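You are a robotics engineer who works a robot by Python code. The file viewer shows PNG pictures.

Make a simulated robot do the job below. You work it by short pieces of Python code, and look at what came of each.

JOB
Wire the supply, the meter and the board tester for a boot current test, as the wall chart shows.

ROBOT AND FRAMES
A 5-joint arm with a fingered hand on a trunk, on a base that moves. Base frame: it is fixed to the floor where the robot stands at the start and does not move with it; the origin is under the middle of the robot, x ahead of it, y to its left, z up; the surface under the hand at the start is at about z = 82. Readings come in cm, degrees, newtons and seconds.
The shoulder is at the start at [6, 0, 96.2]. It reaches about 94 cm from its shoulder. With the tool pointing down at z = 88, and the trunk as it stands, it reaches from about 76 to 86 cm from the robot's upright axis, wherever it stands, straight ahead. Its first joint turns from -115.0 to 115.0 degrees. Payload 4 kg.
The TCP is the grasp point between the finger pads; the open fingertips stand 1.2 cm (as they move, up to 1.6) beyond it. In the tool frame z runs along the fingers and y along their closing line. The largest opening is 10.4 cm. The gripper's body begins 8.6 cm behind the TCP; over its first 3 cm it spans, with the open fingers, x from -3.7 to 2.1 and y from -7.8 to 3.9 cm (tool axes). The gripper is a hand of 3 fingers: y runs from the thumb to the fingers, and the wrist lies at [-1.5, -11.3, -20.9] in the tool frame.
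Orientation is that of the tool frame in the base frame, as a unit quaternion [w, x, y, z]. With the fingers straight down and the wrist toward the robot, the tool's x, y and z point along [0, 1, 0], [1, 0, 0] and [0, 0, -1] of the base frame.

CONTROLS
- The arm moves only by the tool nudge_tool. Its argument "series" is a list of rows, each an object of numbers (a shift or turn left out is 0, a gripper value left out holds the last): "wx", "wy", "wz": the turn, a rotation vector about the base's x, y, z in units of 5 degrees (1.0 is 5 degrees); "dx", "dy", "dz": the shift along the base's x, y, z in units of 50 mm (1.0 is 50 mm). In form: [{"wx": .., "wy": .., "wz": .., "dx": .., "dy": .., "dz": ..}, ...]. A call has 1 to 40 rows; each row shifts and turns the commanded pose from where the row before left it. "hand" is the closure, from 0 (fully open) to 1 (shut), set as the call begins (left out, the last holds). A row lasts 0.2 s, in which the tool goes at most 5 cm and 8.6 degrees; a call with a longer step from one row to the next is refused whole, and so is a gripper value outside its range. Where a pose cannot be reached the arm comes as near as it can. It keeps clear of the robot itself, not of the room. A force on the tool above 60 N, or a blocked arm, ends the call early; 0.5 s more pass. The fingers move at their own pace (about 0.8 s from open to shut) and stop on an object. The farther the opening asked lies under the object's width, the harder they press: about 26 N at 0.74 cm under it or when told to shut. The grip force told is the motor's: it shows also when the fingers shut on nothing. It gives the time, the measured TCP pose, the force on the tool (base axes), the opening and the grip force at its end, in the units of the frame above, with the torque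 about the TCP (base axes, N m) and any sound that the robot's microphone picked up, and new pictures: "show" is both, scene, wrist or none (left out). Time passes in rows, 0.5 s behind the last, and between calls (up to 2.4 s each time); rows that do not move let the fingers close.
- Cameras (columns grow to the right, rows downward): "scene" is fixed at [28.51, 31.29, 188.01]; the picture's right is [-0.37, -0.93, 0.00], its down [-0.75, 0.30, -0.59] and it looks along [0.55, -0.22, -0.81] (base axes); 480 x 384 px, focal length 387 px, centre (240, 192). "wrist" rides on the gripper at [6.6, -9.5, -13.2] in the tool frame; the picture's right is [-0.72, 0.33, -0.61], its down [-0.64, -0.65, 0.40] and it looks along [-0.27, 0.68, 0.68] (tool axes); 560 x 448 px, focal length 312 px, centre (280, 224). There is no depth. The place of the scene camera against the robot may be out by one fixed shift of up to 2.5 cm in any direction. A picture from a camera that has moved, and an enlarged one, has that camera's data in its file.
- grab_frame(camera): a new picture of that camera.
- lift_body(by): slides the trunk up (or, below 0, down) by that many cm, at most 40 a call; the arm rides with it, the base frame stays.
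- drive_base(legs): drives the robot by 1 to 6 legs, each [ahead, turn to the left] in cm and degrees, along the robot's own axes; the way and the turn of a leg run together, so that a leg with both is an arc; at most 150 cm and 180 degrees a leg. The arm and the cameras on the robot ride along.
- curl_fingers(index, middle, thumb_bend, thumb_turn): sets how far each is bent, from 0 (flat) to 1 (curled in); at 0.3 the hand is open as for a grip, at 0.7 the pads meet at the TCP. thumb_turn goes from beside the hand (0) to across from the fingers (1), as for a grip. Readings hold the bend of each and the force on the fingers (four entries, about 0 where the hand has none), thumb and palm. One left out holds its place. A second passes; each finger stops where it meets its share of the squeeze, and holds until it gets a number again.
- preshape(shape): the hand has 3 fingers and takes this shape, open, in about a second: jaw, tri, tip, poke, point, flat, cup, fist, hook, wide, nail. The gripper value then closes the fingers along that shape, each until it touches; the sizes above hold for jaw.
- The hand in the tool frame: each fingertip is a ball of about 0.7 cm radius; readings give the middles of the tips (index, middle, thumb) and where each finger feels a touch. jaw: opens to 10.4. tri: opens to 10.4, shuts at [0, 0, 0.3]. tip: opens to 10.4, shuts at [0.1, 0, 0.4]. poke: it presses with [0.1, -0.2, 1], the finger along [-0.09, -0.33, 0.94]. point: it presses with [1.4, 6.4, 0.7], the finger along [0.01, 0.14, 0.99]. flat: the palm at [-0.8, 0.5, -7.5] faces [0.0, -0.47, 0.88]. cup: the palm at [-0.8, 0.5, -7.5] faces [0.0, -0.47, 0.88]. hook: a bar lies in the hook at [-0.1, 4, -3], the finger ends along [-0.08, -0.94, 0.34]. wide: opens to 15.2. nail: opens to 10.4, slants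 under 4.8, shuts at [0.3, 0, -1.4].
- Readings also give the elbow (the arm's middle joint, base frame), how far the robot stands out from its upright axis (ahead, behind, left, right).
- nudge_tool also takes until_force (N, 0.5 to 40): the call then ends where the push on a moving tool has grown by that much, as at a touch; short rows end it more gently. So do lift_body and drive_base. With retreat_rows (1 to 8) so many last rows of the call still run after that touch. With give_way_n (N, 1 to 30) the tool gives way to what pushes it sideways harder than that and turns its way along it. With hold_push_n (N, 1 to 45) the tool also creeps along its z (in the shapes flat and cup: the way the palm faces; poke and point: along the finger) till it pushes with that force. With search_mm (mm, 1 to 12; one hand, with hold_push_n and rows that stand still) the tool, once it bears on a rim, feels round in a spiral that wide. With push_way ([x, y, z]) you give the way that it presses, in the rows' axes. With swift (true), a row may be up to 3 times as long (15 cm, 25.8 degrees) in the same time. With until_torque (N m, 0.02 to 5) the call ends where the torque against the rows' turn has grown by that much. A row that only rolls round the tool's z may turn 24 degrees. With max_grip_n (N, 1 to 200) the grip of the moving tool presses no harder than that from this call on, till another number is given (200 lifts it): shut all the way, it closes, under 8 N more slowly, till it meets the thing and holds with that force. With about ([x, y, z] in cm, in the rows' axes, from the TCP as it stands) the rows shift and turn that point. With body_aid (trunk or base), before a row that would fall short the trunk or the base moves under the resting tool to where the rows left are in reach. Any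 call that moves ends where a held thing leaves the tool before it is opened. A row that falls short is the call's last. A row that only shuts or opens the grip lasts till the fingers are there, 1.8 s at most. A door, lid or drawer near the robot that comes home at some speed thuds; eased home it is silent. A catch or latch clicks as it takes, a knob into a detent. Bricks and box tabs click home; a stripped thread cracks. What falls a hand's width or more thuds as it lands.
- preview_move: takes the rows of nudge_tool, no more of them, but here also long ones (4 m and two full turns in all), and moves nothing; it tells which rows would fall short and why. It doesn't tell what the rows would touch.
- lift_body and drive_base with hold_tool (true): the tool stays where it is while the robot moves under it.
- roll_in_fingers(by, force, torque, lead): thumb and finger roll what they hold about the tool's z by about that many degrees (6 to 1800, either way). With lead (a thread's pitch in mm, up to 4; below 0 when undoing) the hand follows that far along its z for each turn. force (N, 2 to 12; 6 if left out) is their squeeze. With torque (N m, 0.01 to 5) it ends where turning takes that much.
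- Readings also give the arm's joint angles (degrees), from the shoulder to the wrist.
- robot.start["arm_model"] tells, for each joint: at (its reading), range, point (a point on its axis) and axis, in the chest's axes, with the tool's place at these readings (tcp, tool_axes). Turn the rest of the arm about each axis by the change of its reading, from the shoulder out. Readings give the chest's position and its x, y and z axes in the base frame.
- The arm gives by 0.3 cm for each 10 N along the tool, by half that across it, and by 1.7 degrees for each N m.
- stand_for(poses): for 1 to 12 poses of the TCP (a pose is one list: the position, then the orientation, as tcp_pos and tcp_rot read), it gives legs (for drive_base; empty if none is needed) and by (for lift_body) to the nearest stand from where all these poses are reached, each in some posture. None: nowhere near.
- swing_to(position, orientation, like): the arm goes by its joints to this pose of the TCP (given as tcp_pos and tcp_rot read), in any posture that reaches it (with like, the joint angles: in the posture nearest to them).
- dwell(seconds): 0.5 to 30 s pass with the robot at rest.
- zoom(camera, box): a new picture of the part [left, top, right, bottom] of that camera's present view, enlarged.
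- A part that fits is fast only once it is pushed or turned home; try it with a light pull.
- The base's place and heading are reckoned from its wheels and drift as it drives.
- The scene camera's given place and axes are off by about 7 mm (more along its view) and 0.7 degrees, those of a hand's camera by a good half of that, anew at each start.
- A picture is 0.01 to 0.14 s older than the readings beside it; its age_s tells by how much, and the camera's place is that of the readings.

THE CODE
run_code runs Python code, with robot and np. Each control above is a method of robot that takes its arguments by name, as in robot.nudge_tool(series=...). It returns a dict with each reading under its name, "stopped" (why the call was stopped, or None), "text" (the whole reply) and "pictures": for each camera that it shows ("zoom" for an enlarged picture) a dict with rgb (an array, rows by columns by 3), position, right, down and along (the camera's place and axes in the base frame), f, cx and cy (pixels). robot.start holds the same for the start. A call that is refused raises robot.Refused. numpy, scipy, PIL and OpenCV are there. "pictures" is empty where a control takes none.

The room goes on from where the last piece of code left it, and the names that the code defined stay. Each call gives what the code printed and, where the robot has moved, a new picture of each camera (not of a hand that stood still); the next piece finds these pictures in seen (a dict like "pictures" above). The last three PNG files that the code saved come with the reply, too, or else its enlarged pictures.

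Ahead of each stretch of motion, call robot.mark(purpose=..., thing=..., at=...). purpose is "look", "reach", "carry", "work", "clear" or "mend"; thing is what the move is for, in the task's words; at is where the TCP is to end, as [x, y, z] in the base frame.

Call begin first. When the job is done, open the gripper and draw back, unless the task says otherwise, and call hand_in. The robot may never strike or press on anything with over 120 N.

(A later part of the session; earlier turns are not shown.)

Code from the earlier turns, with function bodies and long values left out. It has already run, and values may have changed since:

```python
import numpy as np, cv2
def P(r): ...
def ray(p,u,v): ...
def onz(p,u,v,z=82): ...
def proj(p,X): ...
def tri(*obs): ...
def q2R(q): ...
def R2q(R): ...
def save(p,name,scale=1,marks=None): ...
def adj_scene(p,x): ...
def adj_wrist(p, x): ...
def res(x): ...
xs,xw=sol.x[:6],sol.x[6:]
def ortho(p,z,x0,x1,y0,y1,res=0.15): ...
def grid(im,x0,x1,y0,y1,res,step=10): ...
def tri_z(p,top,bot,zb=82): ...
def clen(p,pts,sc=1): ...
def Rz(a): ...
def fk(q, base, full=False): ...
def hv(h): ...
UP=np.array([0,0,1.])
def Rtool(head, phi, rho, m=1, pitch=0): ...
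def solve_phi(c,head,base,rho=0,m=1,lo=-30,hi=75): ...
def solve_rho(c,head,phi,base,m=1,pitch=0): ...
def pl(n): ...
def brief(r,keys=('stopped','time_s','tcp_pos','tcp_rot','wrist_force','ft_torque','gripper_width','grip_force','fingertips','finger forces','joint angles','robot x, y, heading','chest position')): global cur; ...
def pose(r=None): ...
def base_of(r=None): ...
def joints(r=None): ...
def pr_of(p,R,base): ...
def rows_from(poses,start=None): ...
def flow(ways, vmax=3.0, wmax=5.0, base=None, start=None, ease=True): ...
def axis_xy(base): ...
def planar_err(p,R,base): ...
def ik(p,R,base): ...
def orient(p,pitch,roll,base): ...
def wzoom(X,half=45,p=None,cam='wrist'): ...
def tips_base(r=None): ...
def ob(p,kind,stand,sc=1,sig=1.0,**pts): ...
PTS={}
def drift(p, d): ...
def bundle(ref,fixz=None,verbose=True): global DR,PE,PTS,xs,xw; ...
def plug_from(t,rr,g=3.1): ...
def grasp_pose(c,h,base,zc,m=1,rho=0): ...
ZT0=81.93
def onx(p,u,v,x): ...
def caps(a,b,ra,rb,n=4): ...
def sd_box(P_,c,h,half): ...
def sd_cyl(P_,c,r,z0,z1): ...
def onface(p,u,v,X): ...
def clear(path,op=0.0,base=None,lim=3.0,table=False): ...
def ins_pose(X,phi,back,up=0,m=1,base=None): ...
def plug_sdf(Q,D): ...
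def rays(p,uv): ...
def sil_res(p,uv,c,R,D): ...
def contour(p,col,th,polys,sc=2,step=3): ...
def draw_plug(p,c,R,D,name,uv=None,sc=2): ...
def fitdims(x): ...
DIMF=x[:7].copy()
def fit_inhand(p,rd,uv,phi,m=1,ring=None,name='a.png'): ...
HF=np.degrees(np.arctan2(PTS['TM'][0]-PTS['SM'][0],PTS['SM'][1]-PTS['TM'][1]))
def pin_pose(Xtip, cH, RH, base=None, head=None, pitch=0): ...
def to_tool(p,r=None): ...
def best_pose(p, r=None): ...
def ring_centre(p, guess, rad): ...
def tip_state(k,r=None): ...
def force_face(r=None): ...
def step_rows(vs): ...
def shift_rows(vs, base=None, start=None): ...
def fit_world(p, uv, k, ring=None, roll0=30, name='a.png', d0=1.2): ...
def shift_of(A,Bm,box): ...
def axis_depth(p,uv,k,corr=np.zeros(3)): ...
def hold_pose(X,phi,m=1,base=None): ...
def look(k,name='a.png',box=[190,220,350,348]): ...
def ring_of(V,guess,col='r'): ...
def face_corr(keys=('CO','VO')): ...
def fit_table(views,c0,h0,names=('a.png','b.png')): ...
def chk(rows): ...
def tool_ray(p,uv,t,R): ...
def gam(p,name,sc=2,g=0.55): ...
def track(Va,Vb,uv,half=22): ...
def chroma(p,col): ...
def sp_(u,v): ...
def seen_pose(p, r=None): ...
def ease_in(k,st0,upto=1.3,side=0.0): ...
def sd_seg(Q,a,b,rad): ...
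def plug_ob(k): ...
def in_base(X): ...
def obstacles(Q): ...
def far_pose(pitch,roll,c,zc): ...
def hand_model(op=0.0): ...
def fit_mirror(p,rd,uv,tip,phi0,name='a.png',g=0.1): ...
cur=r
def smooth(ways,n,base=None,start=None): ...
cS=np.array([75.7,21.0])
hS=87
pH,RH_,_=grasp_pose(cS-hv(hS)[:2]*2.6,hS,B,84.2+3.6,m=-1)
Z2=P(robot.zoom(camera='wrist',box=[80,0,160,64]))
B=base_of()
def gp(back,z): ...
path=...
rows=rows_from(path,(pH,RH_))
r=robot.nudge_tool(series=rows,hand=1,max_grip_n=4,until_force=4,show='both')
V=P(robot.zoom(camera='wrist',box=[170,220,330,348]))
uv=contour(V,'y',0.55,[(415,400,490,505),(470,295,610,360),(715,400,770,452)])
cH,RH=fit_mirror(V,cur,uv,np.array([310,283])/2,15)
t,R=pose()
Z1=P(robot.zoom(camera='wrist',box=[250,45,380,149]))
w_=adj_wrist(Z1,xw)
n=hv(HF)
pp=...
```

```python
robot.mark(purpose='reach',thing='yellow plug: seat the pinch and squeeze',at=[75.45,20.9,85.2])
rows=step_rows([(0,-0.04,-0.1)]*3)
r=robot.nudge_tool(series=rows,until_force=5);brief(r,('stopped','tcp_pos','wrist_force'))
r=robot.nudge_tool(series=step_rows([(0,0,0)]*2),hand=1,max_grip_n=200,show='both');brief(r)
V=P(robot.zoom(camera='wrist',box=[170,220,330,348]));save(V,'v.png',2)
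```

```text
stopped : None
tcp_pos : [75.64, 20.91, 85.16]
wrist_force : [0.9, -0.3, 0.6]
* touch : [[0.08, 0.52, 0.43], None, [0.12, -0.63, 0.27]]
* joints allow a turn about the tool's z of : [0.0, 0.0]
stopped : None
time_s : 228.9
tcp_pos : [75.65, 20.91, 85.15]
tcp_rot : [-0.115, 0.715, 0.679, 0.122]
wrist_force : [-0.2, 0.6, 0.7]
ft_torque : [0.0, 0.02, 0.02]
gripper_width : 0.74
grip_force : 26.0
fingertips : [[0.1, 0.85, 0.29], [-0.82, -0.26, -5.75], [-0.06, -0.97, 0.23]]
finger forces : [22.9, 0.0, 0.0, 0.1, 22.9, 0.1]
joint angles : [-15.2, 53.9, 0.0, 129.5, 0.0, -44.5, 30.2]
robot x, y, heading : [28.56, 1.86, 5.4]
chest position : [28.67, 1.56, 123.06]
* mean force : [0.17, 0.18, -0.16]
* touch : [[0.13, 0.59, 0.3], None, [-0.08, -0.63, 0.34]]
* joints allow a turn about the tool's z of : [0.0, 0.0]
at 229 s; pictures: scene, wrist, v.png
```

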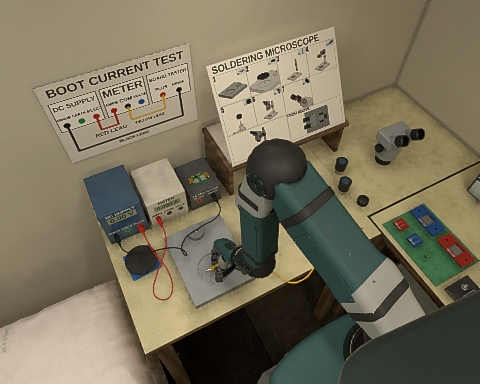

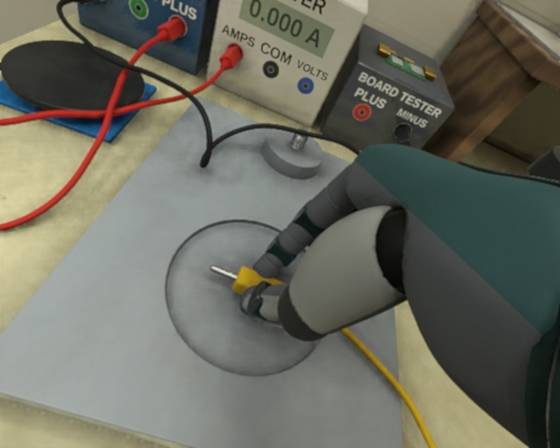

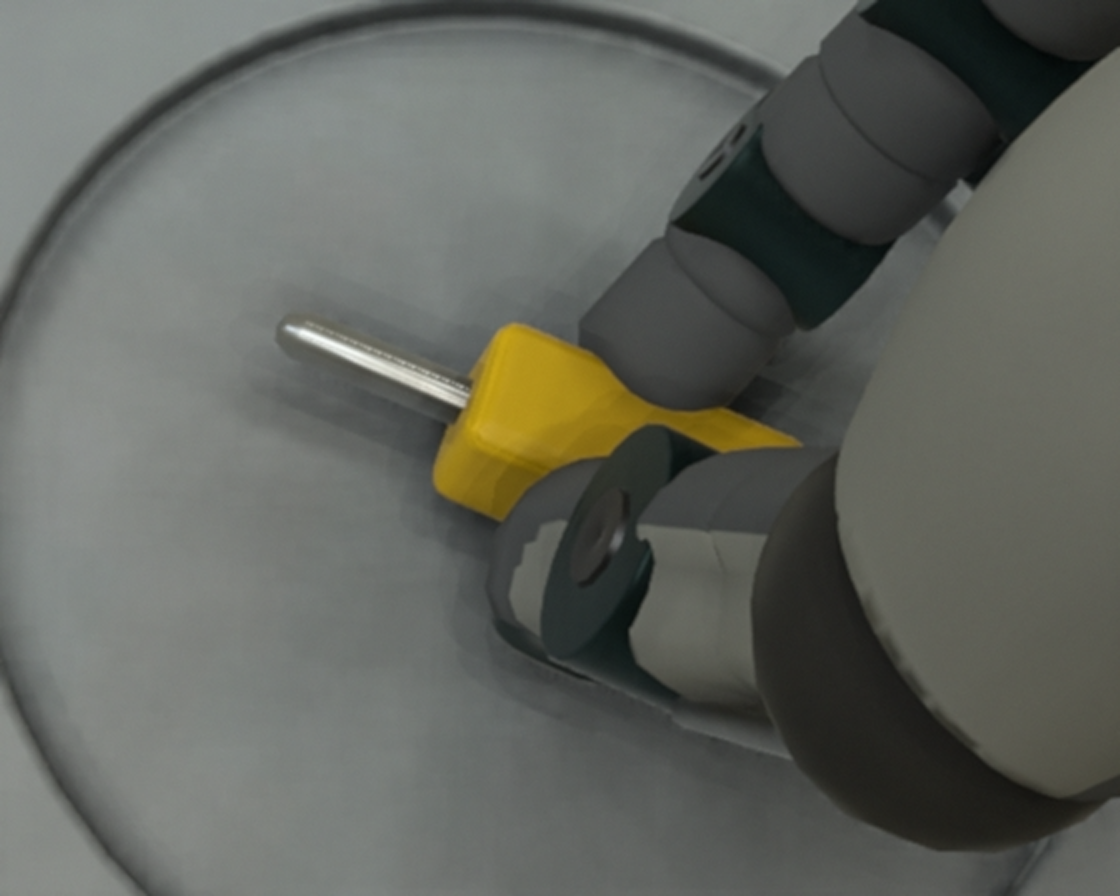

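```python
uv=contour(V,'y',0.55,[(425,425,500,525),(468,315,590,372),(730,400,805,444)])
cH,RH=fit_mirror(V,cur,uv,np.array([296,337])/2,20)
t,R=pose();print('world centre',t+R@cH,'axis',R@RH[:,0],'side',R@RH[:,1])
for d,up in ((-3,5),(-1.5,0.8),(-0.6,0),(0,0),(1.0,0),(1.6,0),(2.6,0)):
    pp=pin_pose(PTS['CO']+d*n+UP*(up+0.2),cH,RH);print(d,pp[0].round(2),ik(*pp,B),clear([pp],table=True))
```

```text
centre [-0.06 -0.03  0.69] roll,pitch,yaw [-3.12  1.23  4.37] +- [0.03 0.06 0.09 2.63 2.35 1.55] axis [ 0.93 -0.08  0.36] phi 21.4 pinch along [ 0.02 -0.    0.26] rms 0.7
world centre [75.63 21.08 84.48] axis [-0.02  1.   -0.04] side [-1.   -0.03 -0.05]
-3 [91.46 26.84 91.68] (array([-16.08,  53.06,  91.81,  20.39, 123.36]), 0.001) {}
-1.5 [92.96 26.98 87.48] (array([-15.68,  60.19,  85.7 ,  19.4 , 122.95]), 0.001) {'plate': (1.0, 'middle', 0), 'plugAM': (2.5, 'thumb', 0)}
-0.6 [93.85 27.07 86.69] (array([-15.45,  62.26,  82.78,  20.27, 122.72]), 0.001) {'meter': (2.7, 'thumb', 0), 'plate': (0.5, 'middle', 0), 'plugAM': (2.0, 'thumb', 0)}
0 [94.45 27.13 86.69] (array([-15.3 ,  62.94,  81.16,  21.21, 122.56]), 0.001) {'meter': (2.1, 'thumb', 0), 'plate': (0.9, 'middle', 0), 'plugAM': (1.8, 'thumb', 0)}
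1.0 [95.44 27.22 86.69] (array([-15.06,  64.13,  78.38,  22.82, 122.31]), 0.001) {'meter': (1.1, 'thumb', 0), 'plate': (1.7, 'middle', 0), 'plugAM': (1.8, 'thumb', 0)}
1.6 [96.04 27.28 86.69] (array([-14.92,  64.88,  76.66,  23.81, 122.17]), 0.001) {'meter': (0.5, 'thumb', 0), 'tester': (2.4, 'index', 0), 'plate': (2.1, 'middle', 0), 'plugAM': (1.8, 'thumb', 0)}
2.6 [97.04 27.37 86.69] (array([-14.69,  66.17,  73.69,  25.5 , 121.93]), 0.001) {'meter': (-0.5, 'thumb', 0), 'tester': (1.5, 'palm', 0), 'plugAM': (1.8, 'thumb', 0)}
at 229 s; pictures: a.png
```

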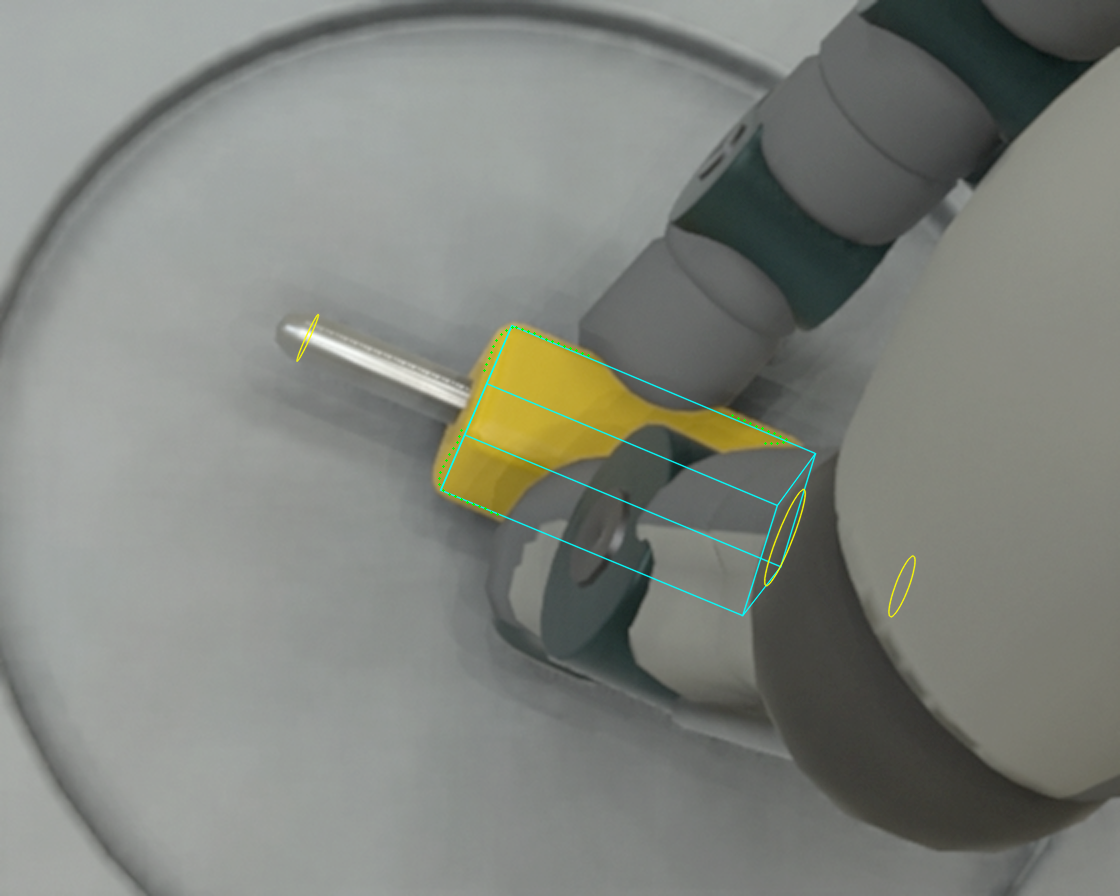

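```python
hov=pin_pose(PTS['CO']-2.5*n+UP*3.7,cH,RH);prh=pr_of(*hov,B);p0,R0=pose();pr0=pr_of(p0,R0,B);print(pr0,prh,hov[0])
path=flow([((76.0,21.6,88.5),(pr0[0],pr0[1]+4)),((82,25,94),(150,75)),((89,27,92.8),(prh[0]-3,prh[1]-10)),hov],vmax=2.0,wmax=5.5)
rows=rows_from(path);chk(rows);print(clear(path,lim=6,table=True))
for p,R in path[::3]+path[-1:]: print(p.round(1),ik(p,R,B)[0].round(1),(R@RH[:,0]).round(2))
print(robot.preview_move(series=rows)['text'])
```

```text
(np.float64(138.85791080376242), np.float64(30.154242427221764)) (np.float64(165.2710002706139), np.float64(123.22555460957086)) [91.96 26.89 90.18]
23 rows, max step 1.3 6.17
{'meter': (4.6, 'thumb', 22), 'plate': (0.8, 'thumb', 0), 'plugAM': (4.4, 'thumb', 22), 'bench': (3.0, 'index', 0)}
[75.7 21.1 86.2] [-15.4  52.  130.4 -43.5  31.1] [-0.01  1.   -0.03]
[76.3 21.9 89.3] [-15.8  46.5 131.8 -39.2  36.7] [0.05 1.   0.03]
[78.  23.1 91.9] [-16.   42.2 129.5 -29.8  49. ] [0.22 0.97 0.13]
[80.6 24.4 93.7] [-16.1  40.2 123.6 -16.6  66.2] [0.47 0.86 0.19]
[83.2 25.5 94. ] [-16.3  41.7 116.7  -6.1  82.5] [0.69 0.7  0.19]
[85.8 26.5 93.6] [-16.7  44.6 109.    3.6  97.6] [0.85 0.51 0.15]
[88.4 27.  93. ] [-16.7  48.1 101.   12.4 110.7] [0.95 0.31 0.08]
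[91.2 26.9 91. ] [-16.1  53.6  92.5  18.4 120.8] [0.99 0.14 0.02]
[92.  26.9 90.2] [-15.9  55.5  89.8  19.9 123.2] [ 1.    0.09 -0.  ]
every row is in reach
fingertips at the last pose, as now bent (base frame): [[92.1, 26.3, 89.4], [89.4, 23.3, 94.1], [91.9, 27.7, 90.7]]
at 229 s; pictures: scene, wrist
```

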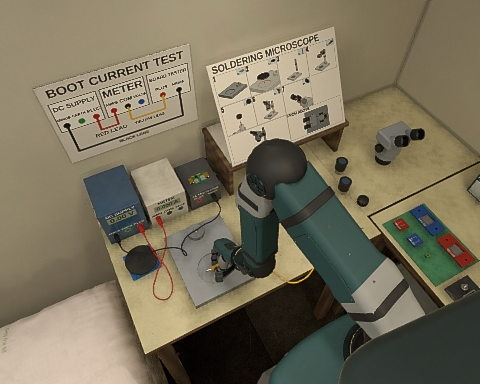

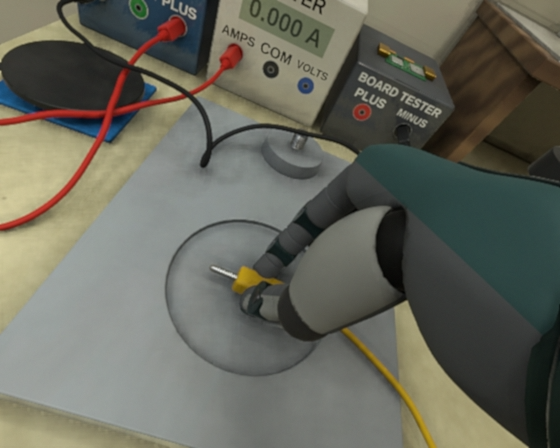

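```python
robot.mark(purpose='carry',thing='yellow plug to meter COM',at=hov[0].round(1).tolist())
r=robot.nudge_tool(series=rows,show='both');brief(r)
save(r['pictures']['scene'],'s.png',2);save(r['pictures']['wrist'],'w.png',2)
V=P(robot.zoom(camera='wrist',box=[170,220,330,348]));save(V,'v.png',2)
```

```text
stopped : None
time_s : 234.3
tcp_pos : [92.07, 26.74, 90.16]
tcp_rot : [-0.369, 0.917, -0.062, 0.141]
wrist_force : [0.5, 1.0, -1.1]
ft_torque : [0.03, 0.01, 0.04]
gripper_width : 0.7
grip_force : 25.8
fingertips : [[0.25, 0.99, 0.42], [-0.8, -0.23, -5.93], [0.18, -0.99, 0.26]]
finger forces : [22.8, 0.1, 0.1, 0.0, 22.6, 0.1]
joint angles : [-15.9, 55.7, 0.0, 89.6, 0.0, 20.0, 123.3]
robot x, y, heading : [28.56, 1.86, 5.4]
chest position : [28.67, 1.56, 123.06]
* touch : [[0.22, 0.67, 0.22], None, [0.11, -0.39, 0.3]]
* joints allow a turn about the tool's z of : [0.0, 0.0]
at 234 s; pictures: scene, wrist, s.png, w.png, v.png
```

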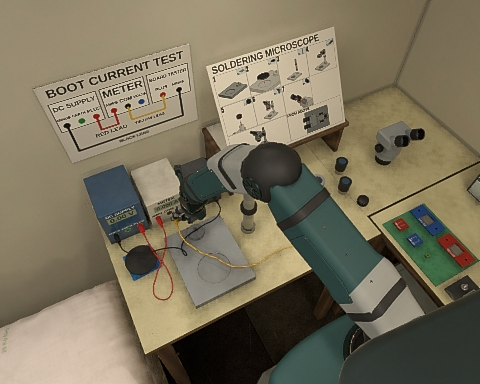

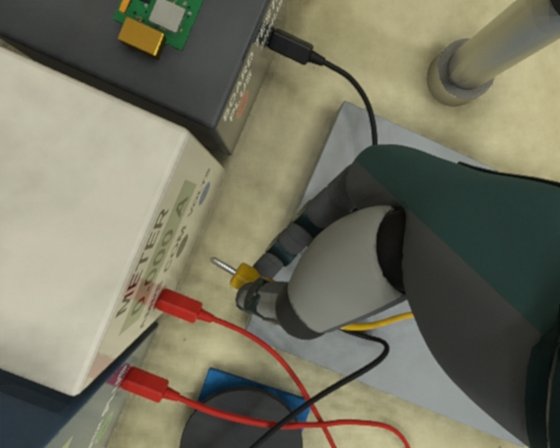

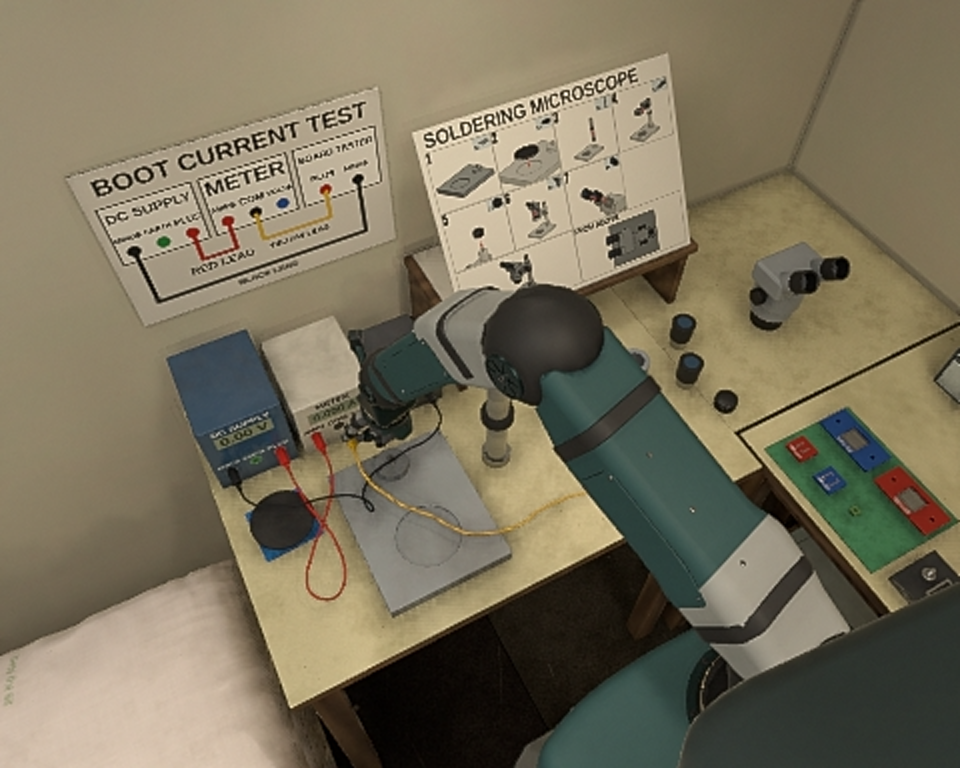

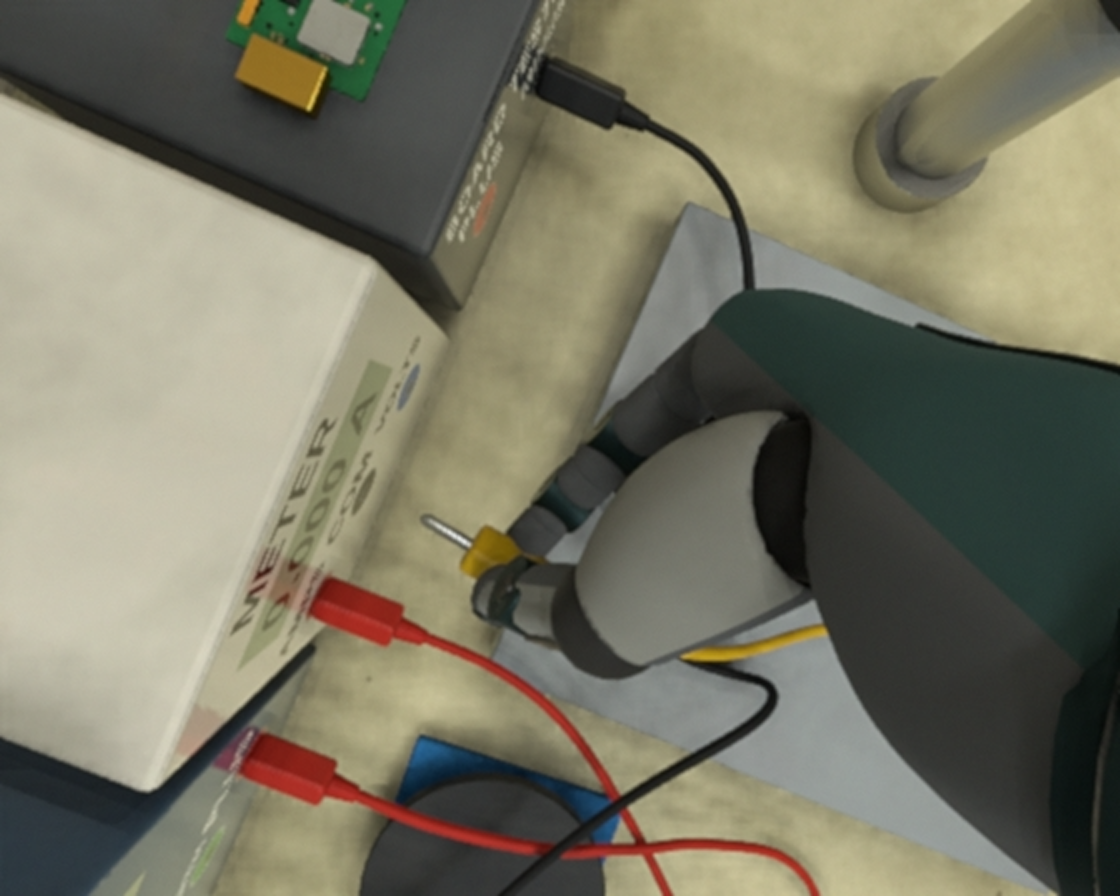

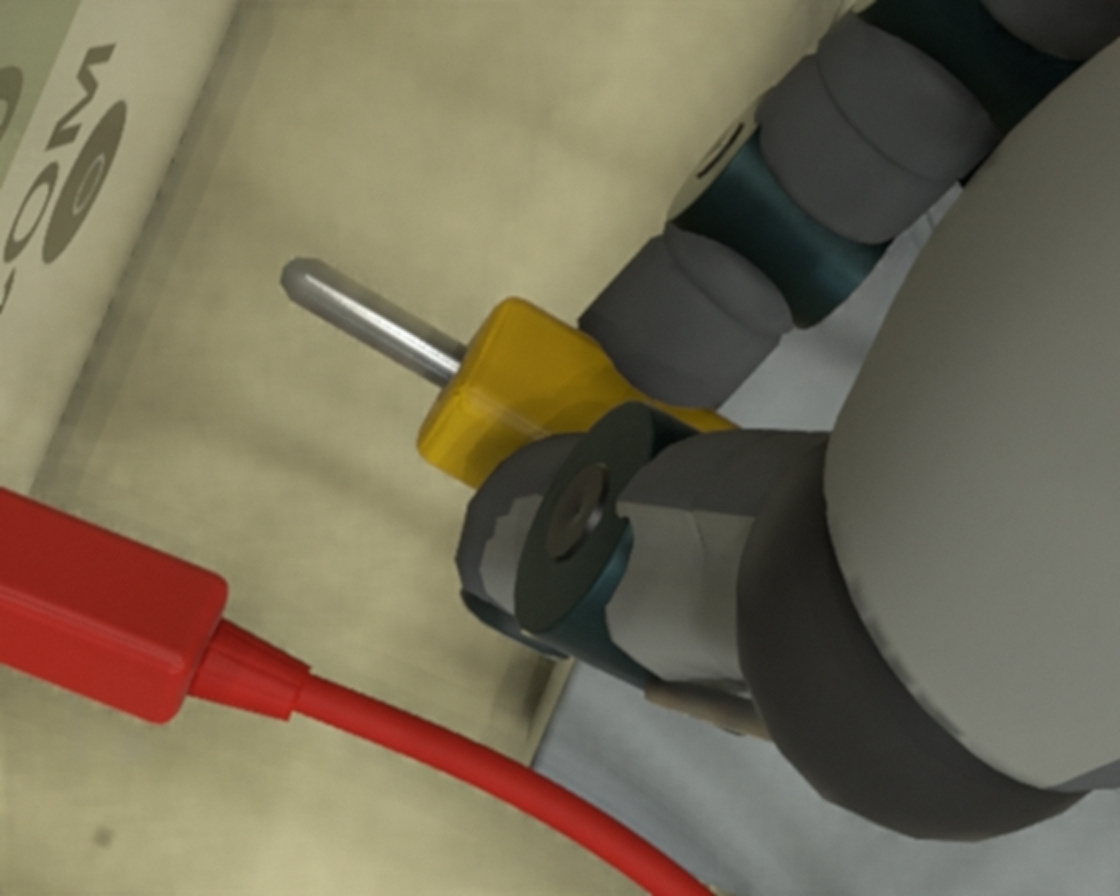

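```python
uv=contour(V,'y',0.55,[(410,395,478,492),(462,290,582,345),(712,400,745,426)])
cH,RH=fit_mirror(V,cur,uv,np.array([300,278])/2,18)
ob(Z1,'w',3,1,1.0,CO=(91.96,119.72),VO=(241.21,189.02),TP=(482.49,301.58))
ob(V,'w',3,2,1.5,CO=(87.5,182.5))
Z3=P(robot.zoom(camera='wrist',box=[165,85,315,205]));save(Z3,'z3.png',2)
for k in('CO','VO','TP'):print(k,proj(adj_wrist(Z3,xw),PTS[k])*2,proj(adj_wrist(V,xw),PTS[k])*2)
```

```text
centre [0.09 0.04 0.81] roll,pitch,yaw [ 0.53 -0.89 -1.48] +- [0.03 0.06 0.09 3.58 2.53 2.32] axis [0.96 0.03 0.29] phi 17.1 pinch along [-0.14 -0.03  0.33] rms 1.42
CO [ 165.94 1196.44] [120.64 176.72]
VO [331.91 808.75] [ 276.24 -186.73]
TP [619.72 152.13] [ 546.05 -802.3 ]
at 234 s; pictures: a.png, z3.png
```

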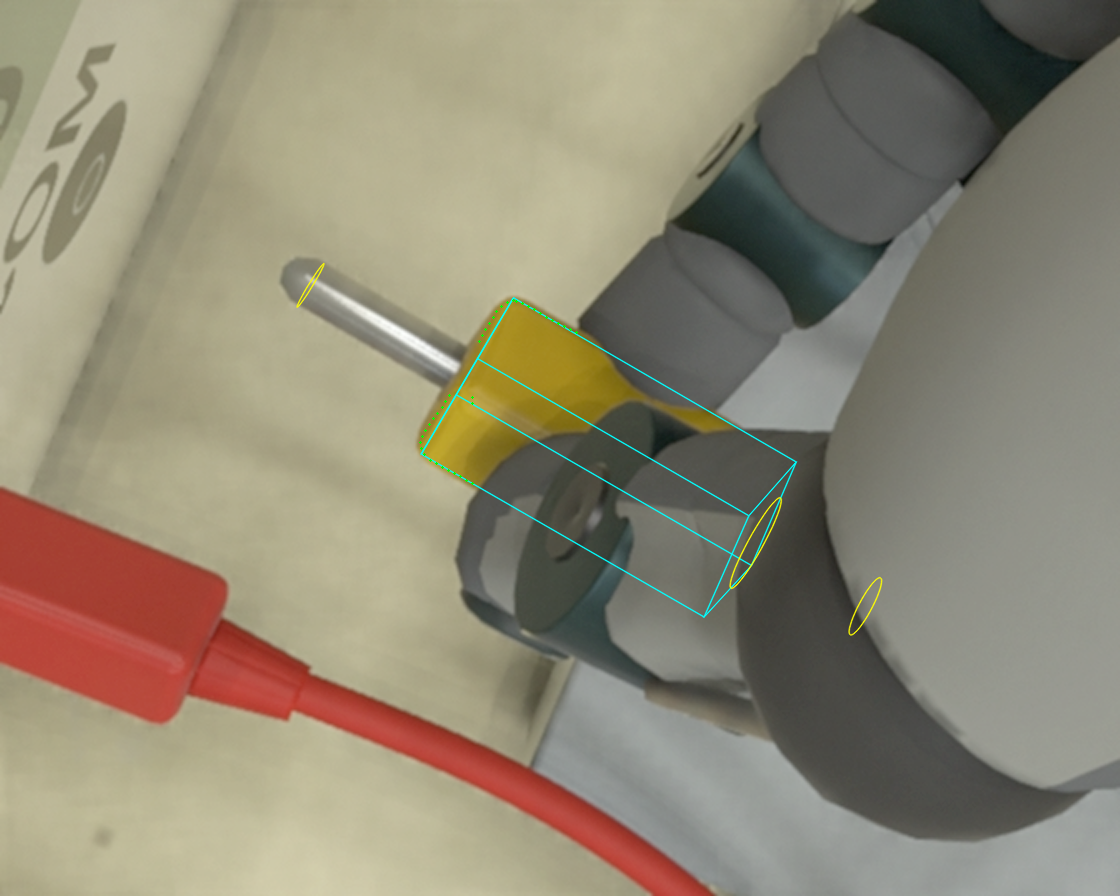

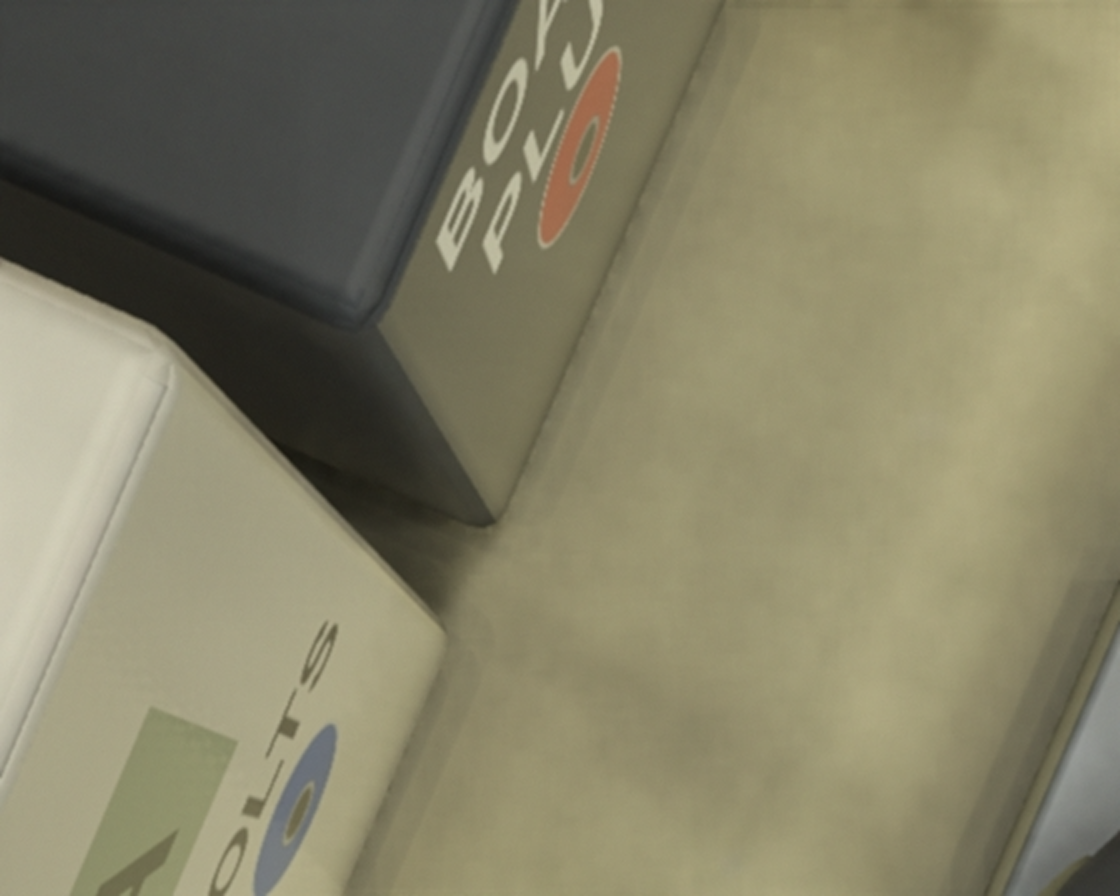

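```python
ob(Z3,'w',3,2,1.5,VO=(298,814),TP=(584,150))
PTS_old={k:v.copy() for k,v in PTS.items()}
s_=bundle(3,fixz=ZT0+0.58,verbose=False);BX=s_.x
for k in('SM','EA','SP','AM','CO','VO','TP','TM','pole'): print(k,PTS[k],PE[k],PTS[k]-PTS_old[k])
d=PTS['SM']-PTS['TM'];print('HF from line',np.degrees(np.arctan2(d[1],d[0]))-90)
d=PTS['AM']-PTS['VO'];print('HF from meter',np.degrees(np.arctan2(d[1],d[0]))-90)
uv=contour(V,'y',0.5,[(410,395,445,492),(445,465,478,492),(462,290,582,345),(712,400,745,426)])
cH,RH=fit_mirror(V,cur,uv,np.array([300,278])/2,18)
print(DIMF,[t for t in cur['touch']],cur['fingertips'])
st0=seen_pose(V);print(tip_state('CO'))
```

```text
scene [ 0.17  1.31 -0.66  0.01  0.27 -0.19] wrist [ 0.49  0.06  0.13 -0.07  0.07  0.13] +- [0.07 0.07 0.09 0.12 0.1  0.1 ] drift {0: array([0.9 , 0.08, 0.12]), 1: array([ 0.28, -0.02,  0.1 ])} rms 0.37 max 1.8
SM [96.17 45.1  86.03] [0.11 0.08 0.1 ] [0.2  0.11 0.01]
EA [96.53 41.34 86.03] [0.09 0.08 0.1 ] [0.2  0.11 0.01]
SP [96.9  37.57 86.03] [0.09 0.07 0.1 ] [0.21 0.12 0.02]
AM [97.45 31.8  86.03] [0.09 0.07 0.1 ] [0.22 0.13 0.01]
CO [97.81 28.02 86.03] [0.08 0.06 0.1 ] [0.23 0.13 0.02]
VO [98.17 24.24 86.04] [0.08 0.06 0.1 ] [0.23 0.13 0.02]
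TP [98.74 17.85 86.05] [0.08 0.06 0.1 ] [0.25 0.12 0.03]
TM [99.22 13.09 86.04] [0.1  0.07 0.11] [0.26 0.13 0.02]
pole [ 85.45   6.55 103.36] [0.35 0.12 0.5 ] [0.29 0.1  0.01]
HF from line 5.45117231376139
HF from meter 5.4346473832960385
centre [0.1  0.04 0.78] roll,pitch,yaw [ 1.34 -1.11 -1.62] +- [0.03 0.05 0.09 3.37 2.85 2.28] axis [0.96 0.03 0.29] phi 16.9 pinch along [-0.15 -0.02  0.3 ] rms 0.4
[1.38 0.57 0.57 0.17 1.04 0.41 0.26] [[0.22, 0.67, 0.22], None, [0.11, -0.39, 0.3]] [[0.25, 0.99, 0.42], [-0.8, -0.23, -5.93], [0.18, -0.99, 0.26]]
view correction [ 0.01 -0.02  0.02  0.02  0.03  0.02]
camera says [92.13 26.74 90.21] reading [92.07 26.74 90.16]
tip depth -2.48 left -0.70 up 3.53 | yaw -7.5 pitch -0.9
at 234 s; pictures: a.png
```

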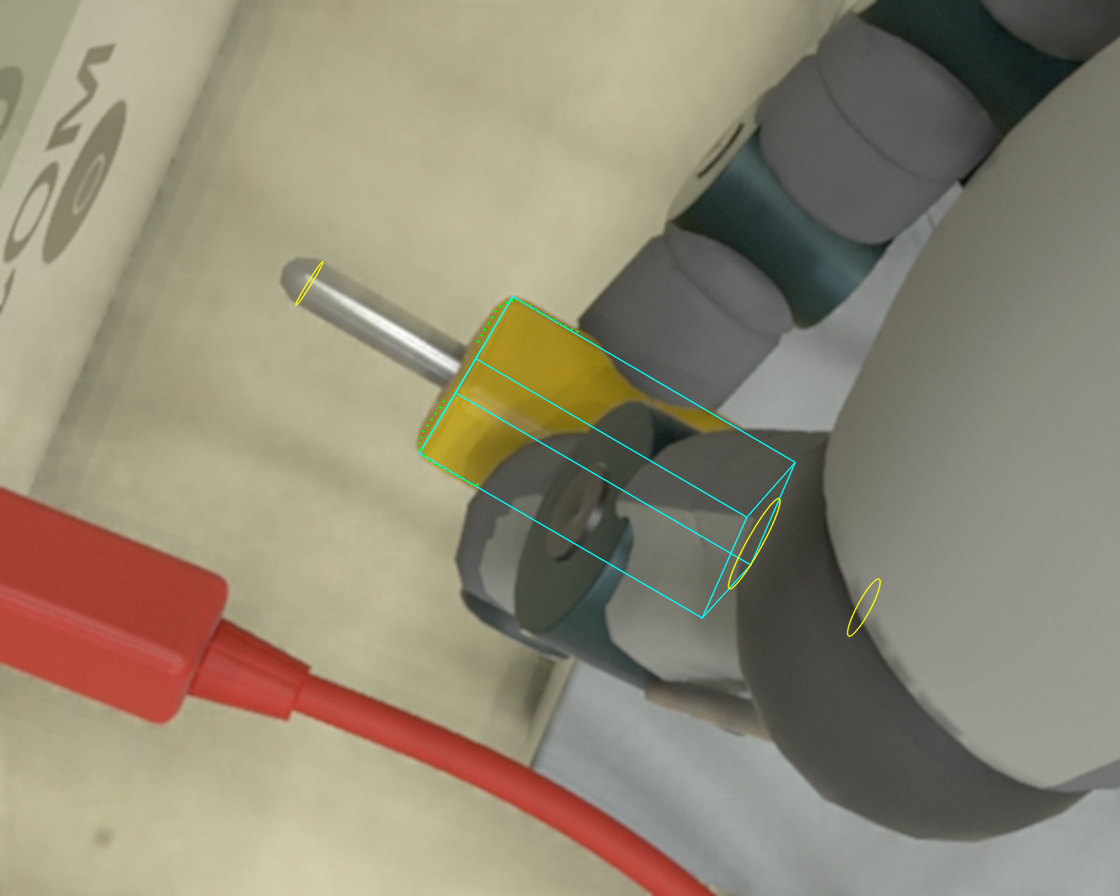

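```python
HF=5.44;n=hv(HF);l=np.cross(UP,n);OFF=np.array([0.0,0.0,0])
k='CO'
way=[pin_pose(PTS[k]-1.2*n+UP*1.3,cH,RH),pin_pose(PTS[k]-0.55*n,cH,RH)]
path=flow(way,vmax=0.6,wmax=2.0,start=st0,ease=True)
rows=rows_from(path,st0);chk(rows);print(clear(path,table=True))
robot.mark(purpose='carry',thing='yellow plug into meter COM',at=pin_pose(PTS[k]+1.6*n,cH,RH)[0].round(1).tolist())
r=robot.nudge_tool(series=rows,until_force=5,show='both');brief(r)
V=P(robot.zoom(camera='wrist',box=[170,220,330,348]));save(V,'v.png',2)
zs=wzoom(PTS['CO']-2*n,24,adj_scene(seen['scene'],xs),'scene');save(zs,'zs.png',2)
print(tip_state(k))
```

```text
9 rows, max step 0.56 1.85
{'meter': (2.9, 'thumb', 8), 'plate': (0.9, 'middle', 8), 'plugAM': (2.0, 'thumb', 8), 'bench': (2.9, 'index', 8)}
stopped : None
time_s : 236.9
tcp_pos : [93.86, 27.36, 86.6]
tcp_rot : [-0.362, 0.924, 0.003, 0.124]
wrist_force : [1.6, -0.1, -0.2]
ft_torque : [-0.01, 0.0, 0.03]
gripper_width : 0.71
grip_force : 26.3
fingertips : [[0.25, 0.99, 0.42], [-0.8, -0.23, -5.93], [0.23, -1.0, 0.27]]
finger forces : [23.4, 0.0, 0.1, 0.0, 23.4, 0.0]
joint angles : [-15.4, 62.7, 0.0, 81.7, 0.0, 20.7, 115.1]
robot x, y, heading : [28.56, 1.86, 5.4]
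chest position : [28.67, 1.56, 123.06]
* touch : [[0.21, 0.73, 0.19], None, [0.23, -0.47, 0.31]]
* joints allow a turn about the tool's z of : [0.0, 0.0]
tip depth -0.67 left 0.17 up -0.00 | yaw -0.1 pitch -0.2
at 237 s; pictures: scene, wrist, v.png, zs.png
```

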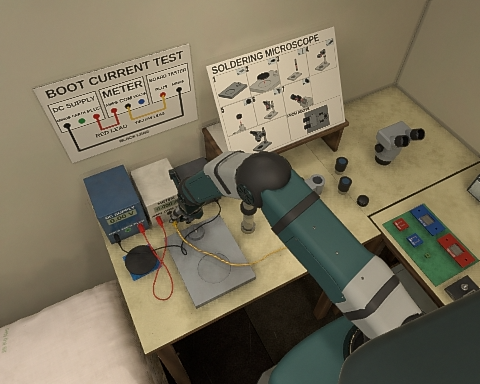

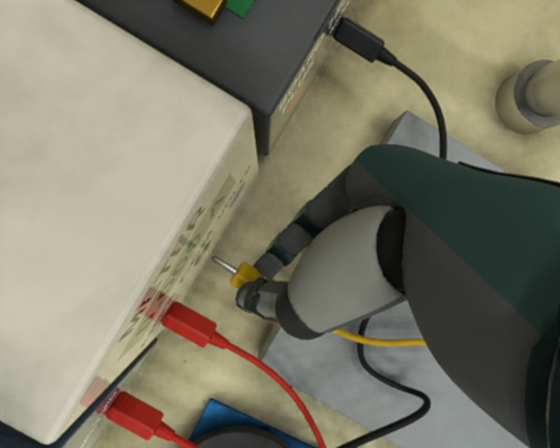

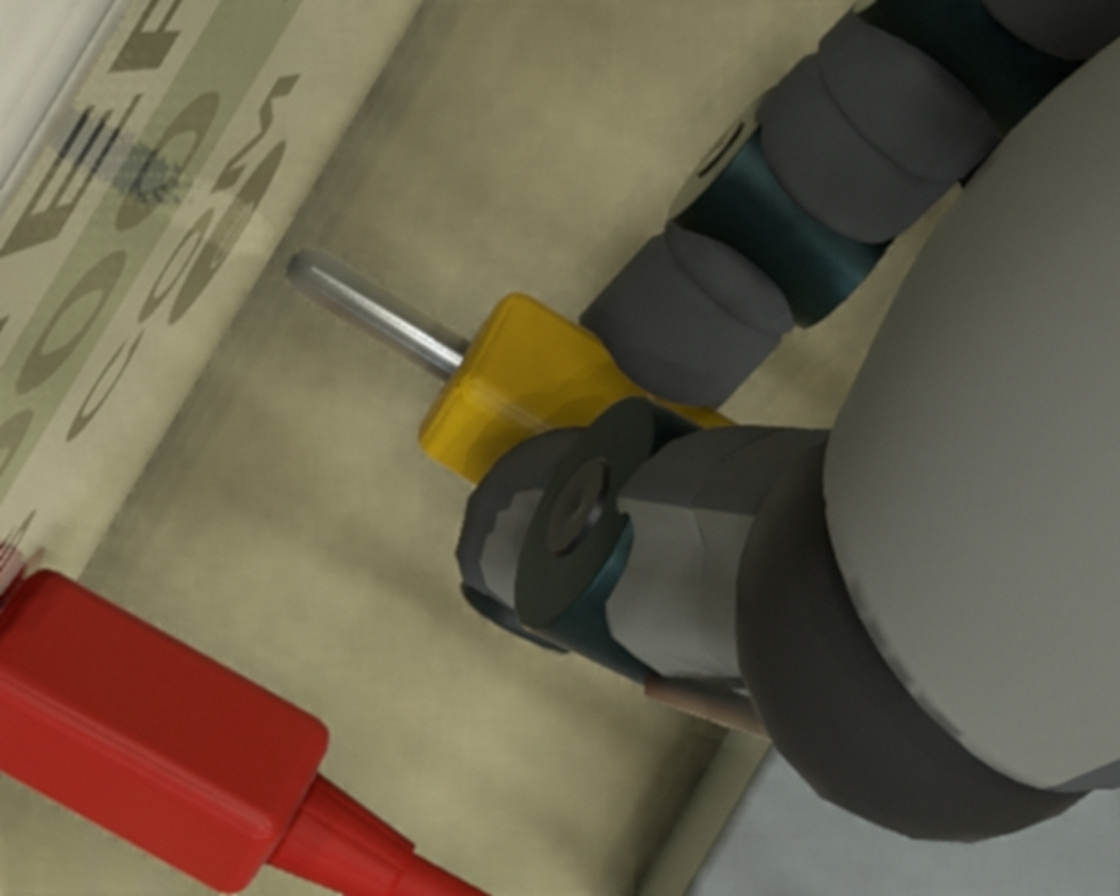

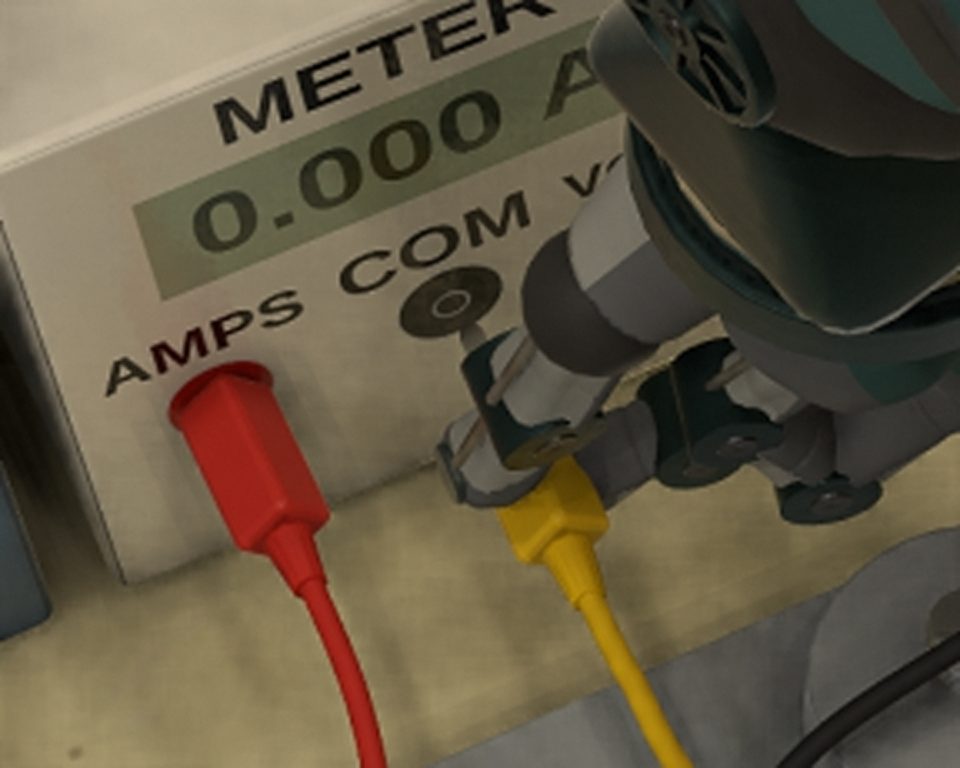

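```python
Zw=P(robot.zoom(camera='wrist',box=[185,232,245,280]));save(Zw,'zw.png',2)
a_s,a_w=adj_scene(zs,xs),adj_wrist(V,xw)
Xs,e1=tri((a_s,451/2,302/2),(a_w,227/2,232/2));Xt,e2=tri((a_s,471/2,334/2),(a_w,304/2,268/2))
d=Xt-Xs;print(Xs,e1,Xt,e2,'tip centre rel. socket: depth %.2f left %.2f up %.2f'%(d@n,d@l,d[2]))
uv=contour(V,'y',0.5,[(410,395,445,492),(445,462,478,492),(462,285,582,345),(712,400,745,424)])
cH,RH=fit_mirror(V,cur,uv,np.array([304,268])/2,17,name='a.png')
t,R=best_pose(V);Xm=t+R@(cH+2.8*RH[:,0]);print('model tip',Xm,Xm-Xt,'socket map - seen',PTS['CO']-Xs)
print('scene px model tip',proj(a_s,Xm)*2,'socket',proj(a_s,PTS['CO'])*2,'relief end',proj(a_s,t+R@(cH-2.42*RH[:,0]))*2)
print(tip_state(k))
```

```text
[97.69 28.01 86.16] [0.01 0.01] [97.03 27.89 86.12] [0.01 0.01] tip centre rel. socket: depth -0.67 left -0.06 up -0.04
centre [0.12 0.04 0.73] roll,pitch,yaw [ 1.41 -0.58 -2.39] +- [0.03 0.06 0.09 3.59 1.96 1.97] axis [0.96 0.04 0.28] phi 16.4 pinch along [-0.15 -0.02  0.25] rms 0.43
model tip [96.95 27.97 86.04] [-0.08  0.08 -0.09] socket map - seen [ 0.12  0.01 -0.13]
scene px model tip [468.15 343.13] socket [449.81 301.41] relief end [589.15 601.79]
tip depth -0.66 left 0.09 up 0.04 | yaw -1.0 pitch -0.4
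at 237 s; pictures: zw.png, a.png
```

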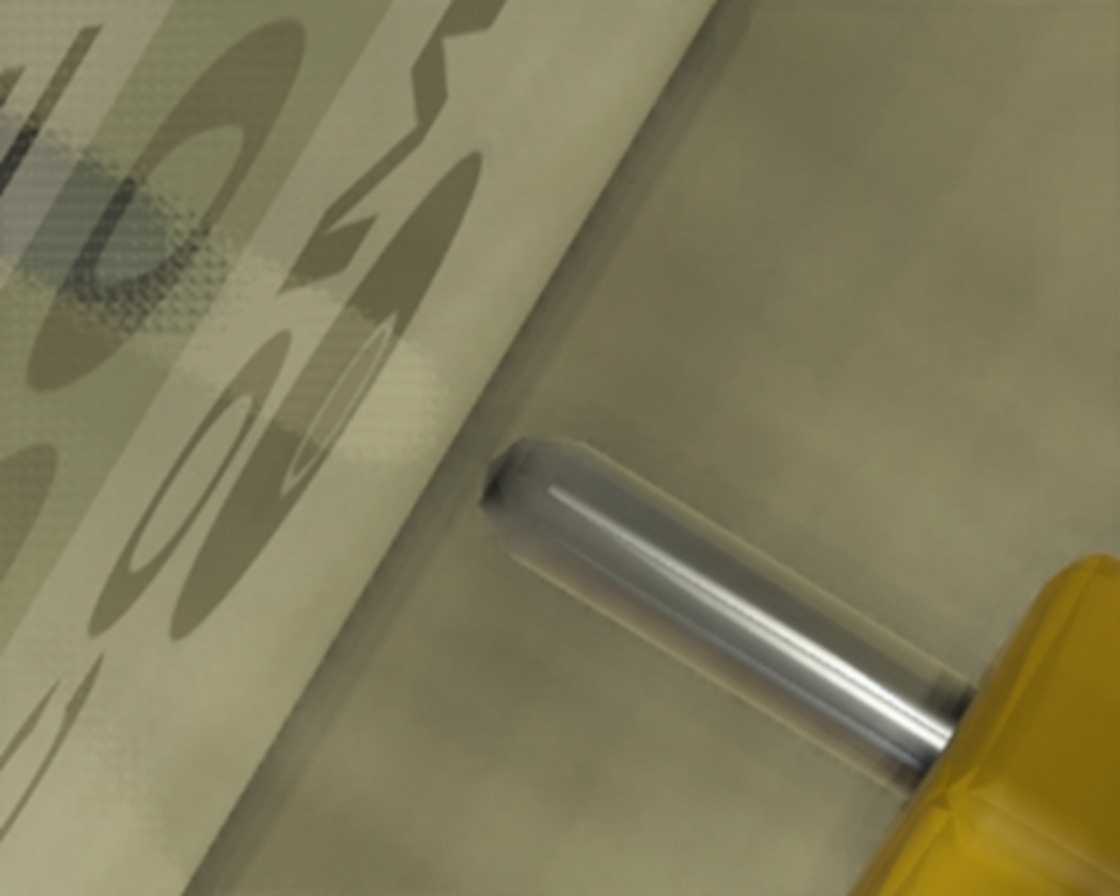

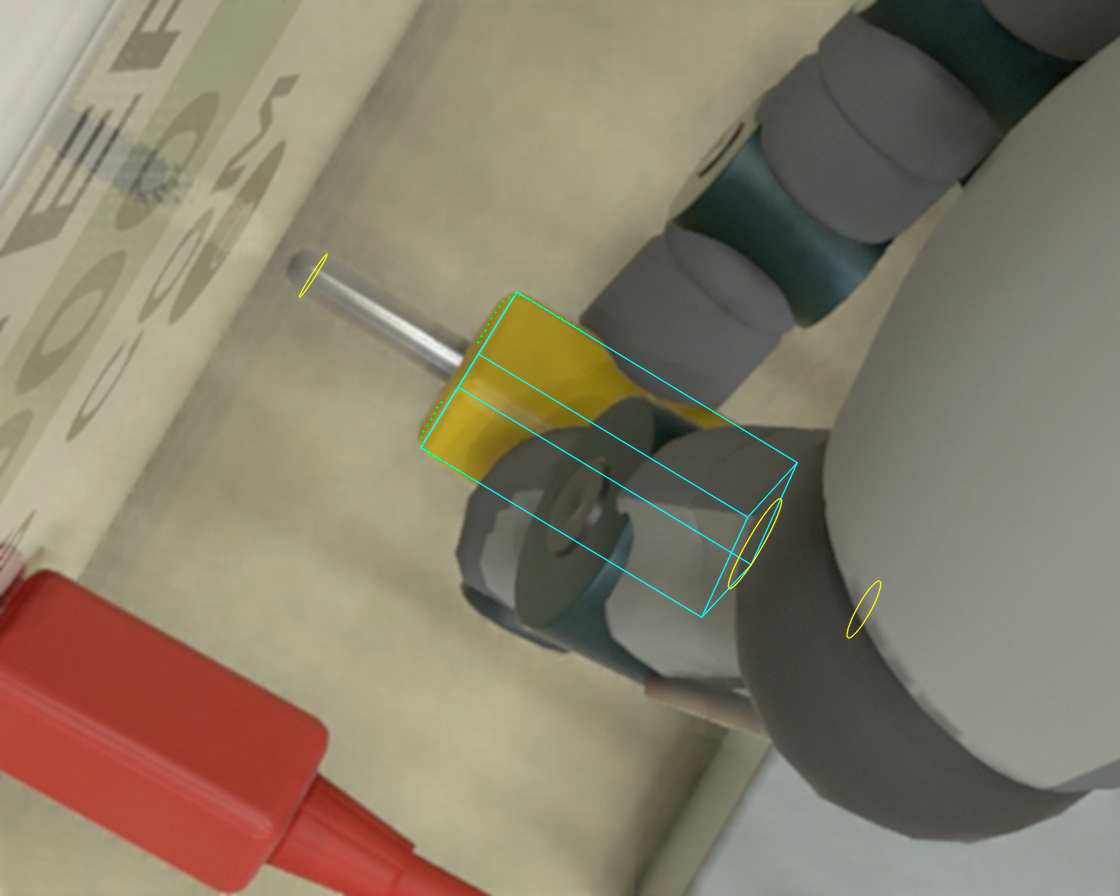

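```python
vs=[0.15*n+0.02*l+0.015*UP]*2+[0.11*n]*14
rows=shift_rows(vs,start=best_pose(V));chk(rows)
r=robot.nudge_tool(series=rows,until_force=5,show='wrist');brief(r);print(tip_state(k),force_face())
V=P(robot.zoom(camera='wrist',box=[170,220,330,348]));save(V,'v.png',2)
```

```text
16 rows, max step 0.15 0.01
stopped : stopped in row 16: the force on the tool changed by as much as was asked; the commanded pose now lies on the row's line, as far along as the tool got
time_s : 241.1
tcp_pos : [95.49, 27.39, 86.71]
tcp_rot : [-0.36, 0.925, 0.002, 0.123]
wrist_force : [-1.2, -1.1, 0.2]
ft_torque : [0.0, 0.04, -0.02]
gripper_width : 0.67
grip_force : 26.1
fingertips : [[0.09, 0.96, 0.3], [-0.8, -0.23, -5.93], [0.02, -1.02, 0.19]]
finger forces : [23.6, 0.0, 0.0, 0.0, 23.7, 0.1]
joint angles : [-14.9, 64.7, 0.0, 77.0, 0.0, 23.6, 114.8]
robot x, y, heading : [28.56, 1.86, 5.4]
chest position : [28.66, 1.55, 123.06]
* touch : [[0.11, 0.73, 0.32], None, [0.01, -0.58, 0.37]]
* joints allow a turn about the tool's z of : [0.0, 0.0]
* stopped in row 16 : the force on the tool changed by as much as was asked; the commanded pose now lies on the row's line, as far along as the tool got
tip depth 0.96 left -0.05 up 0.13 | yaw -1.1 pitch -0.5 [-1.3  -0.98  0.2 ]
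at 241 s; pictures: scene, wrist, v.png
```

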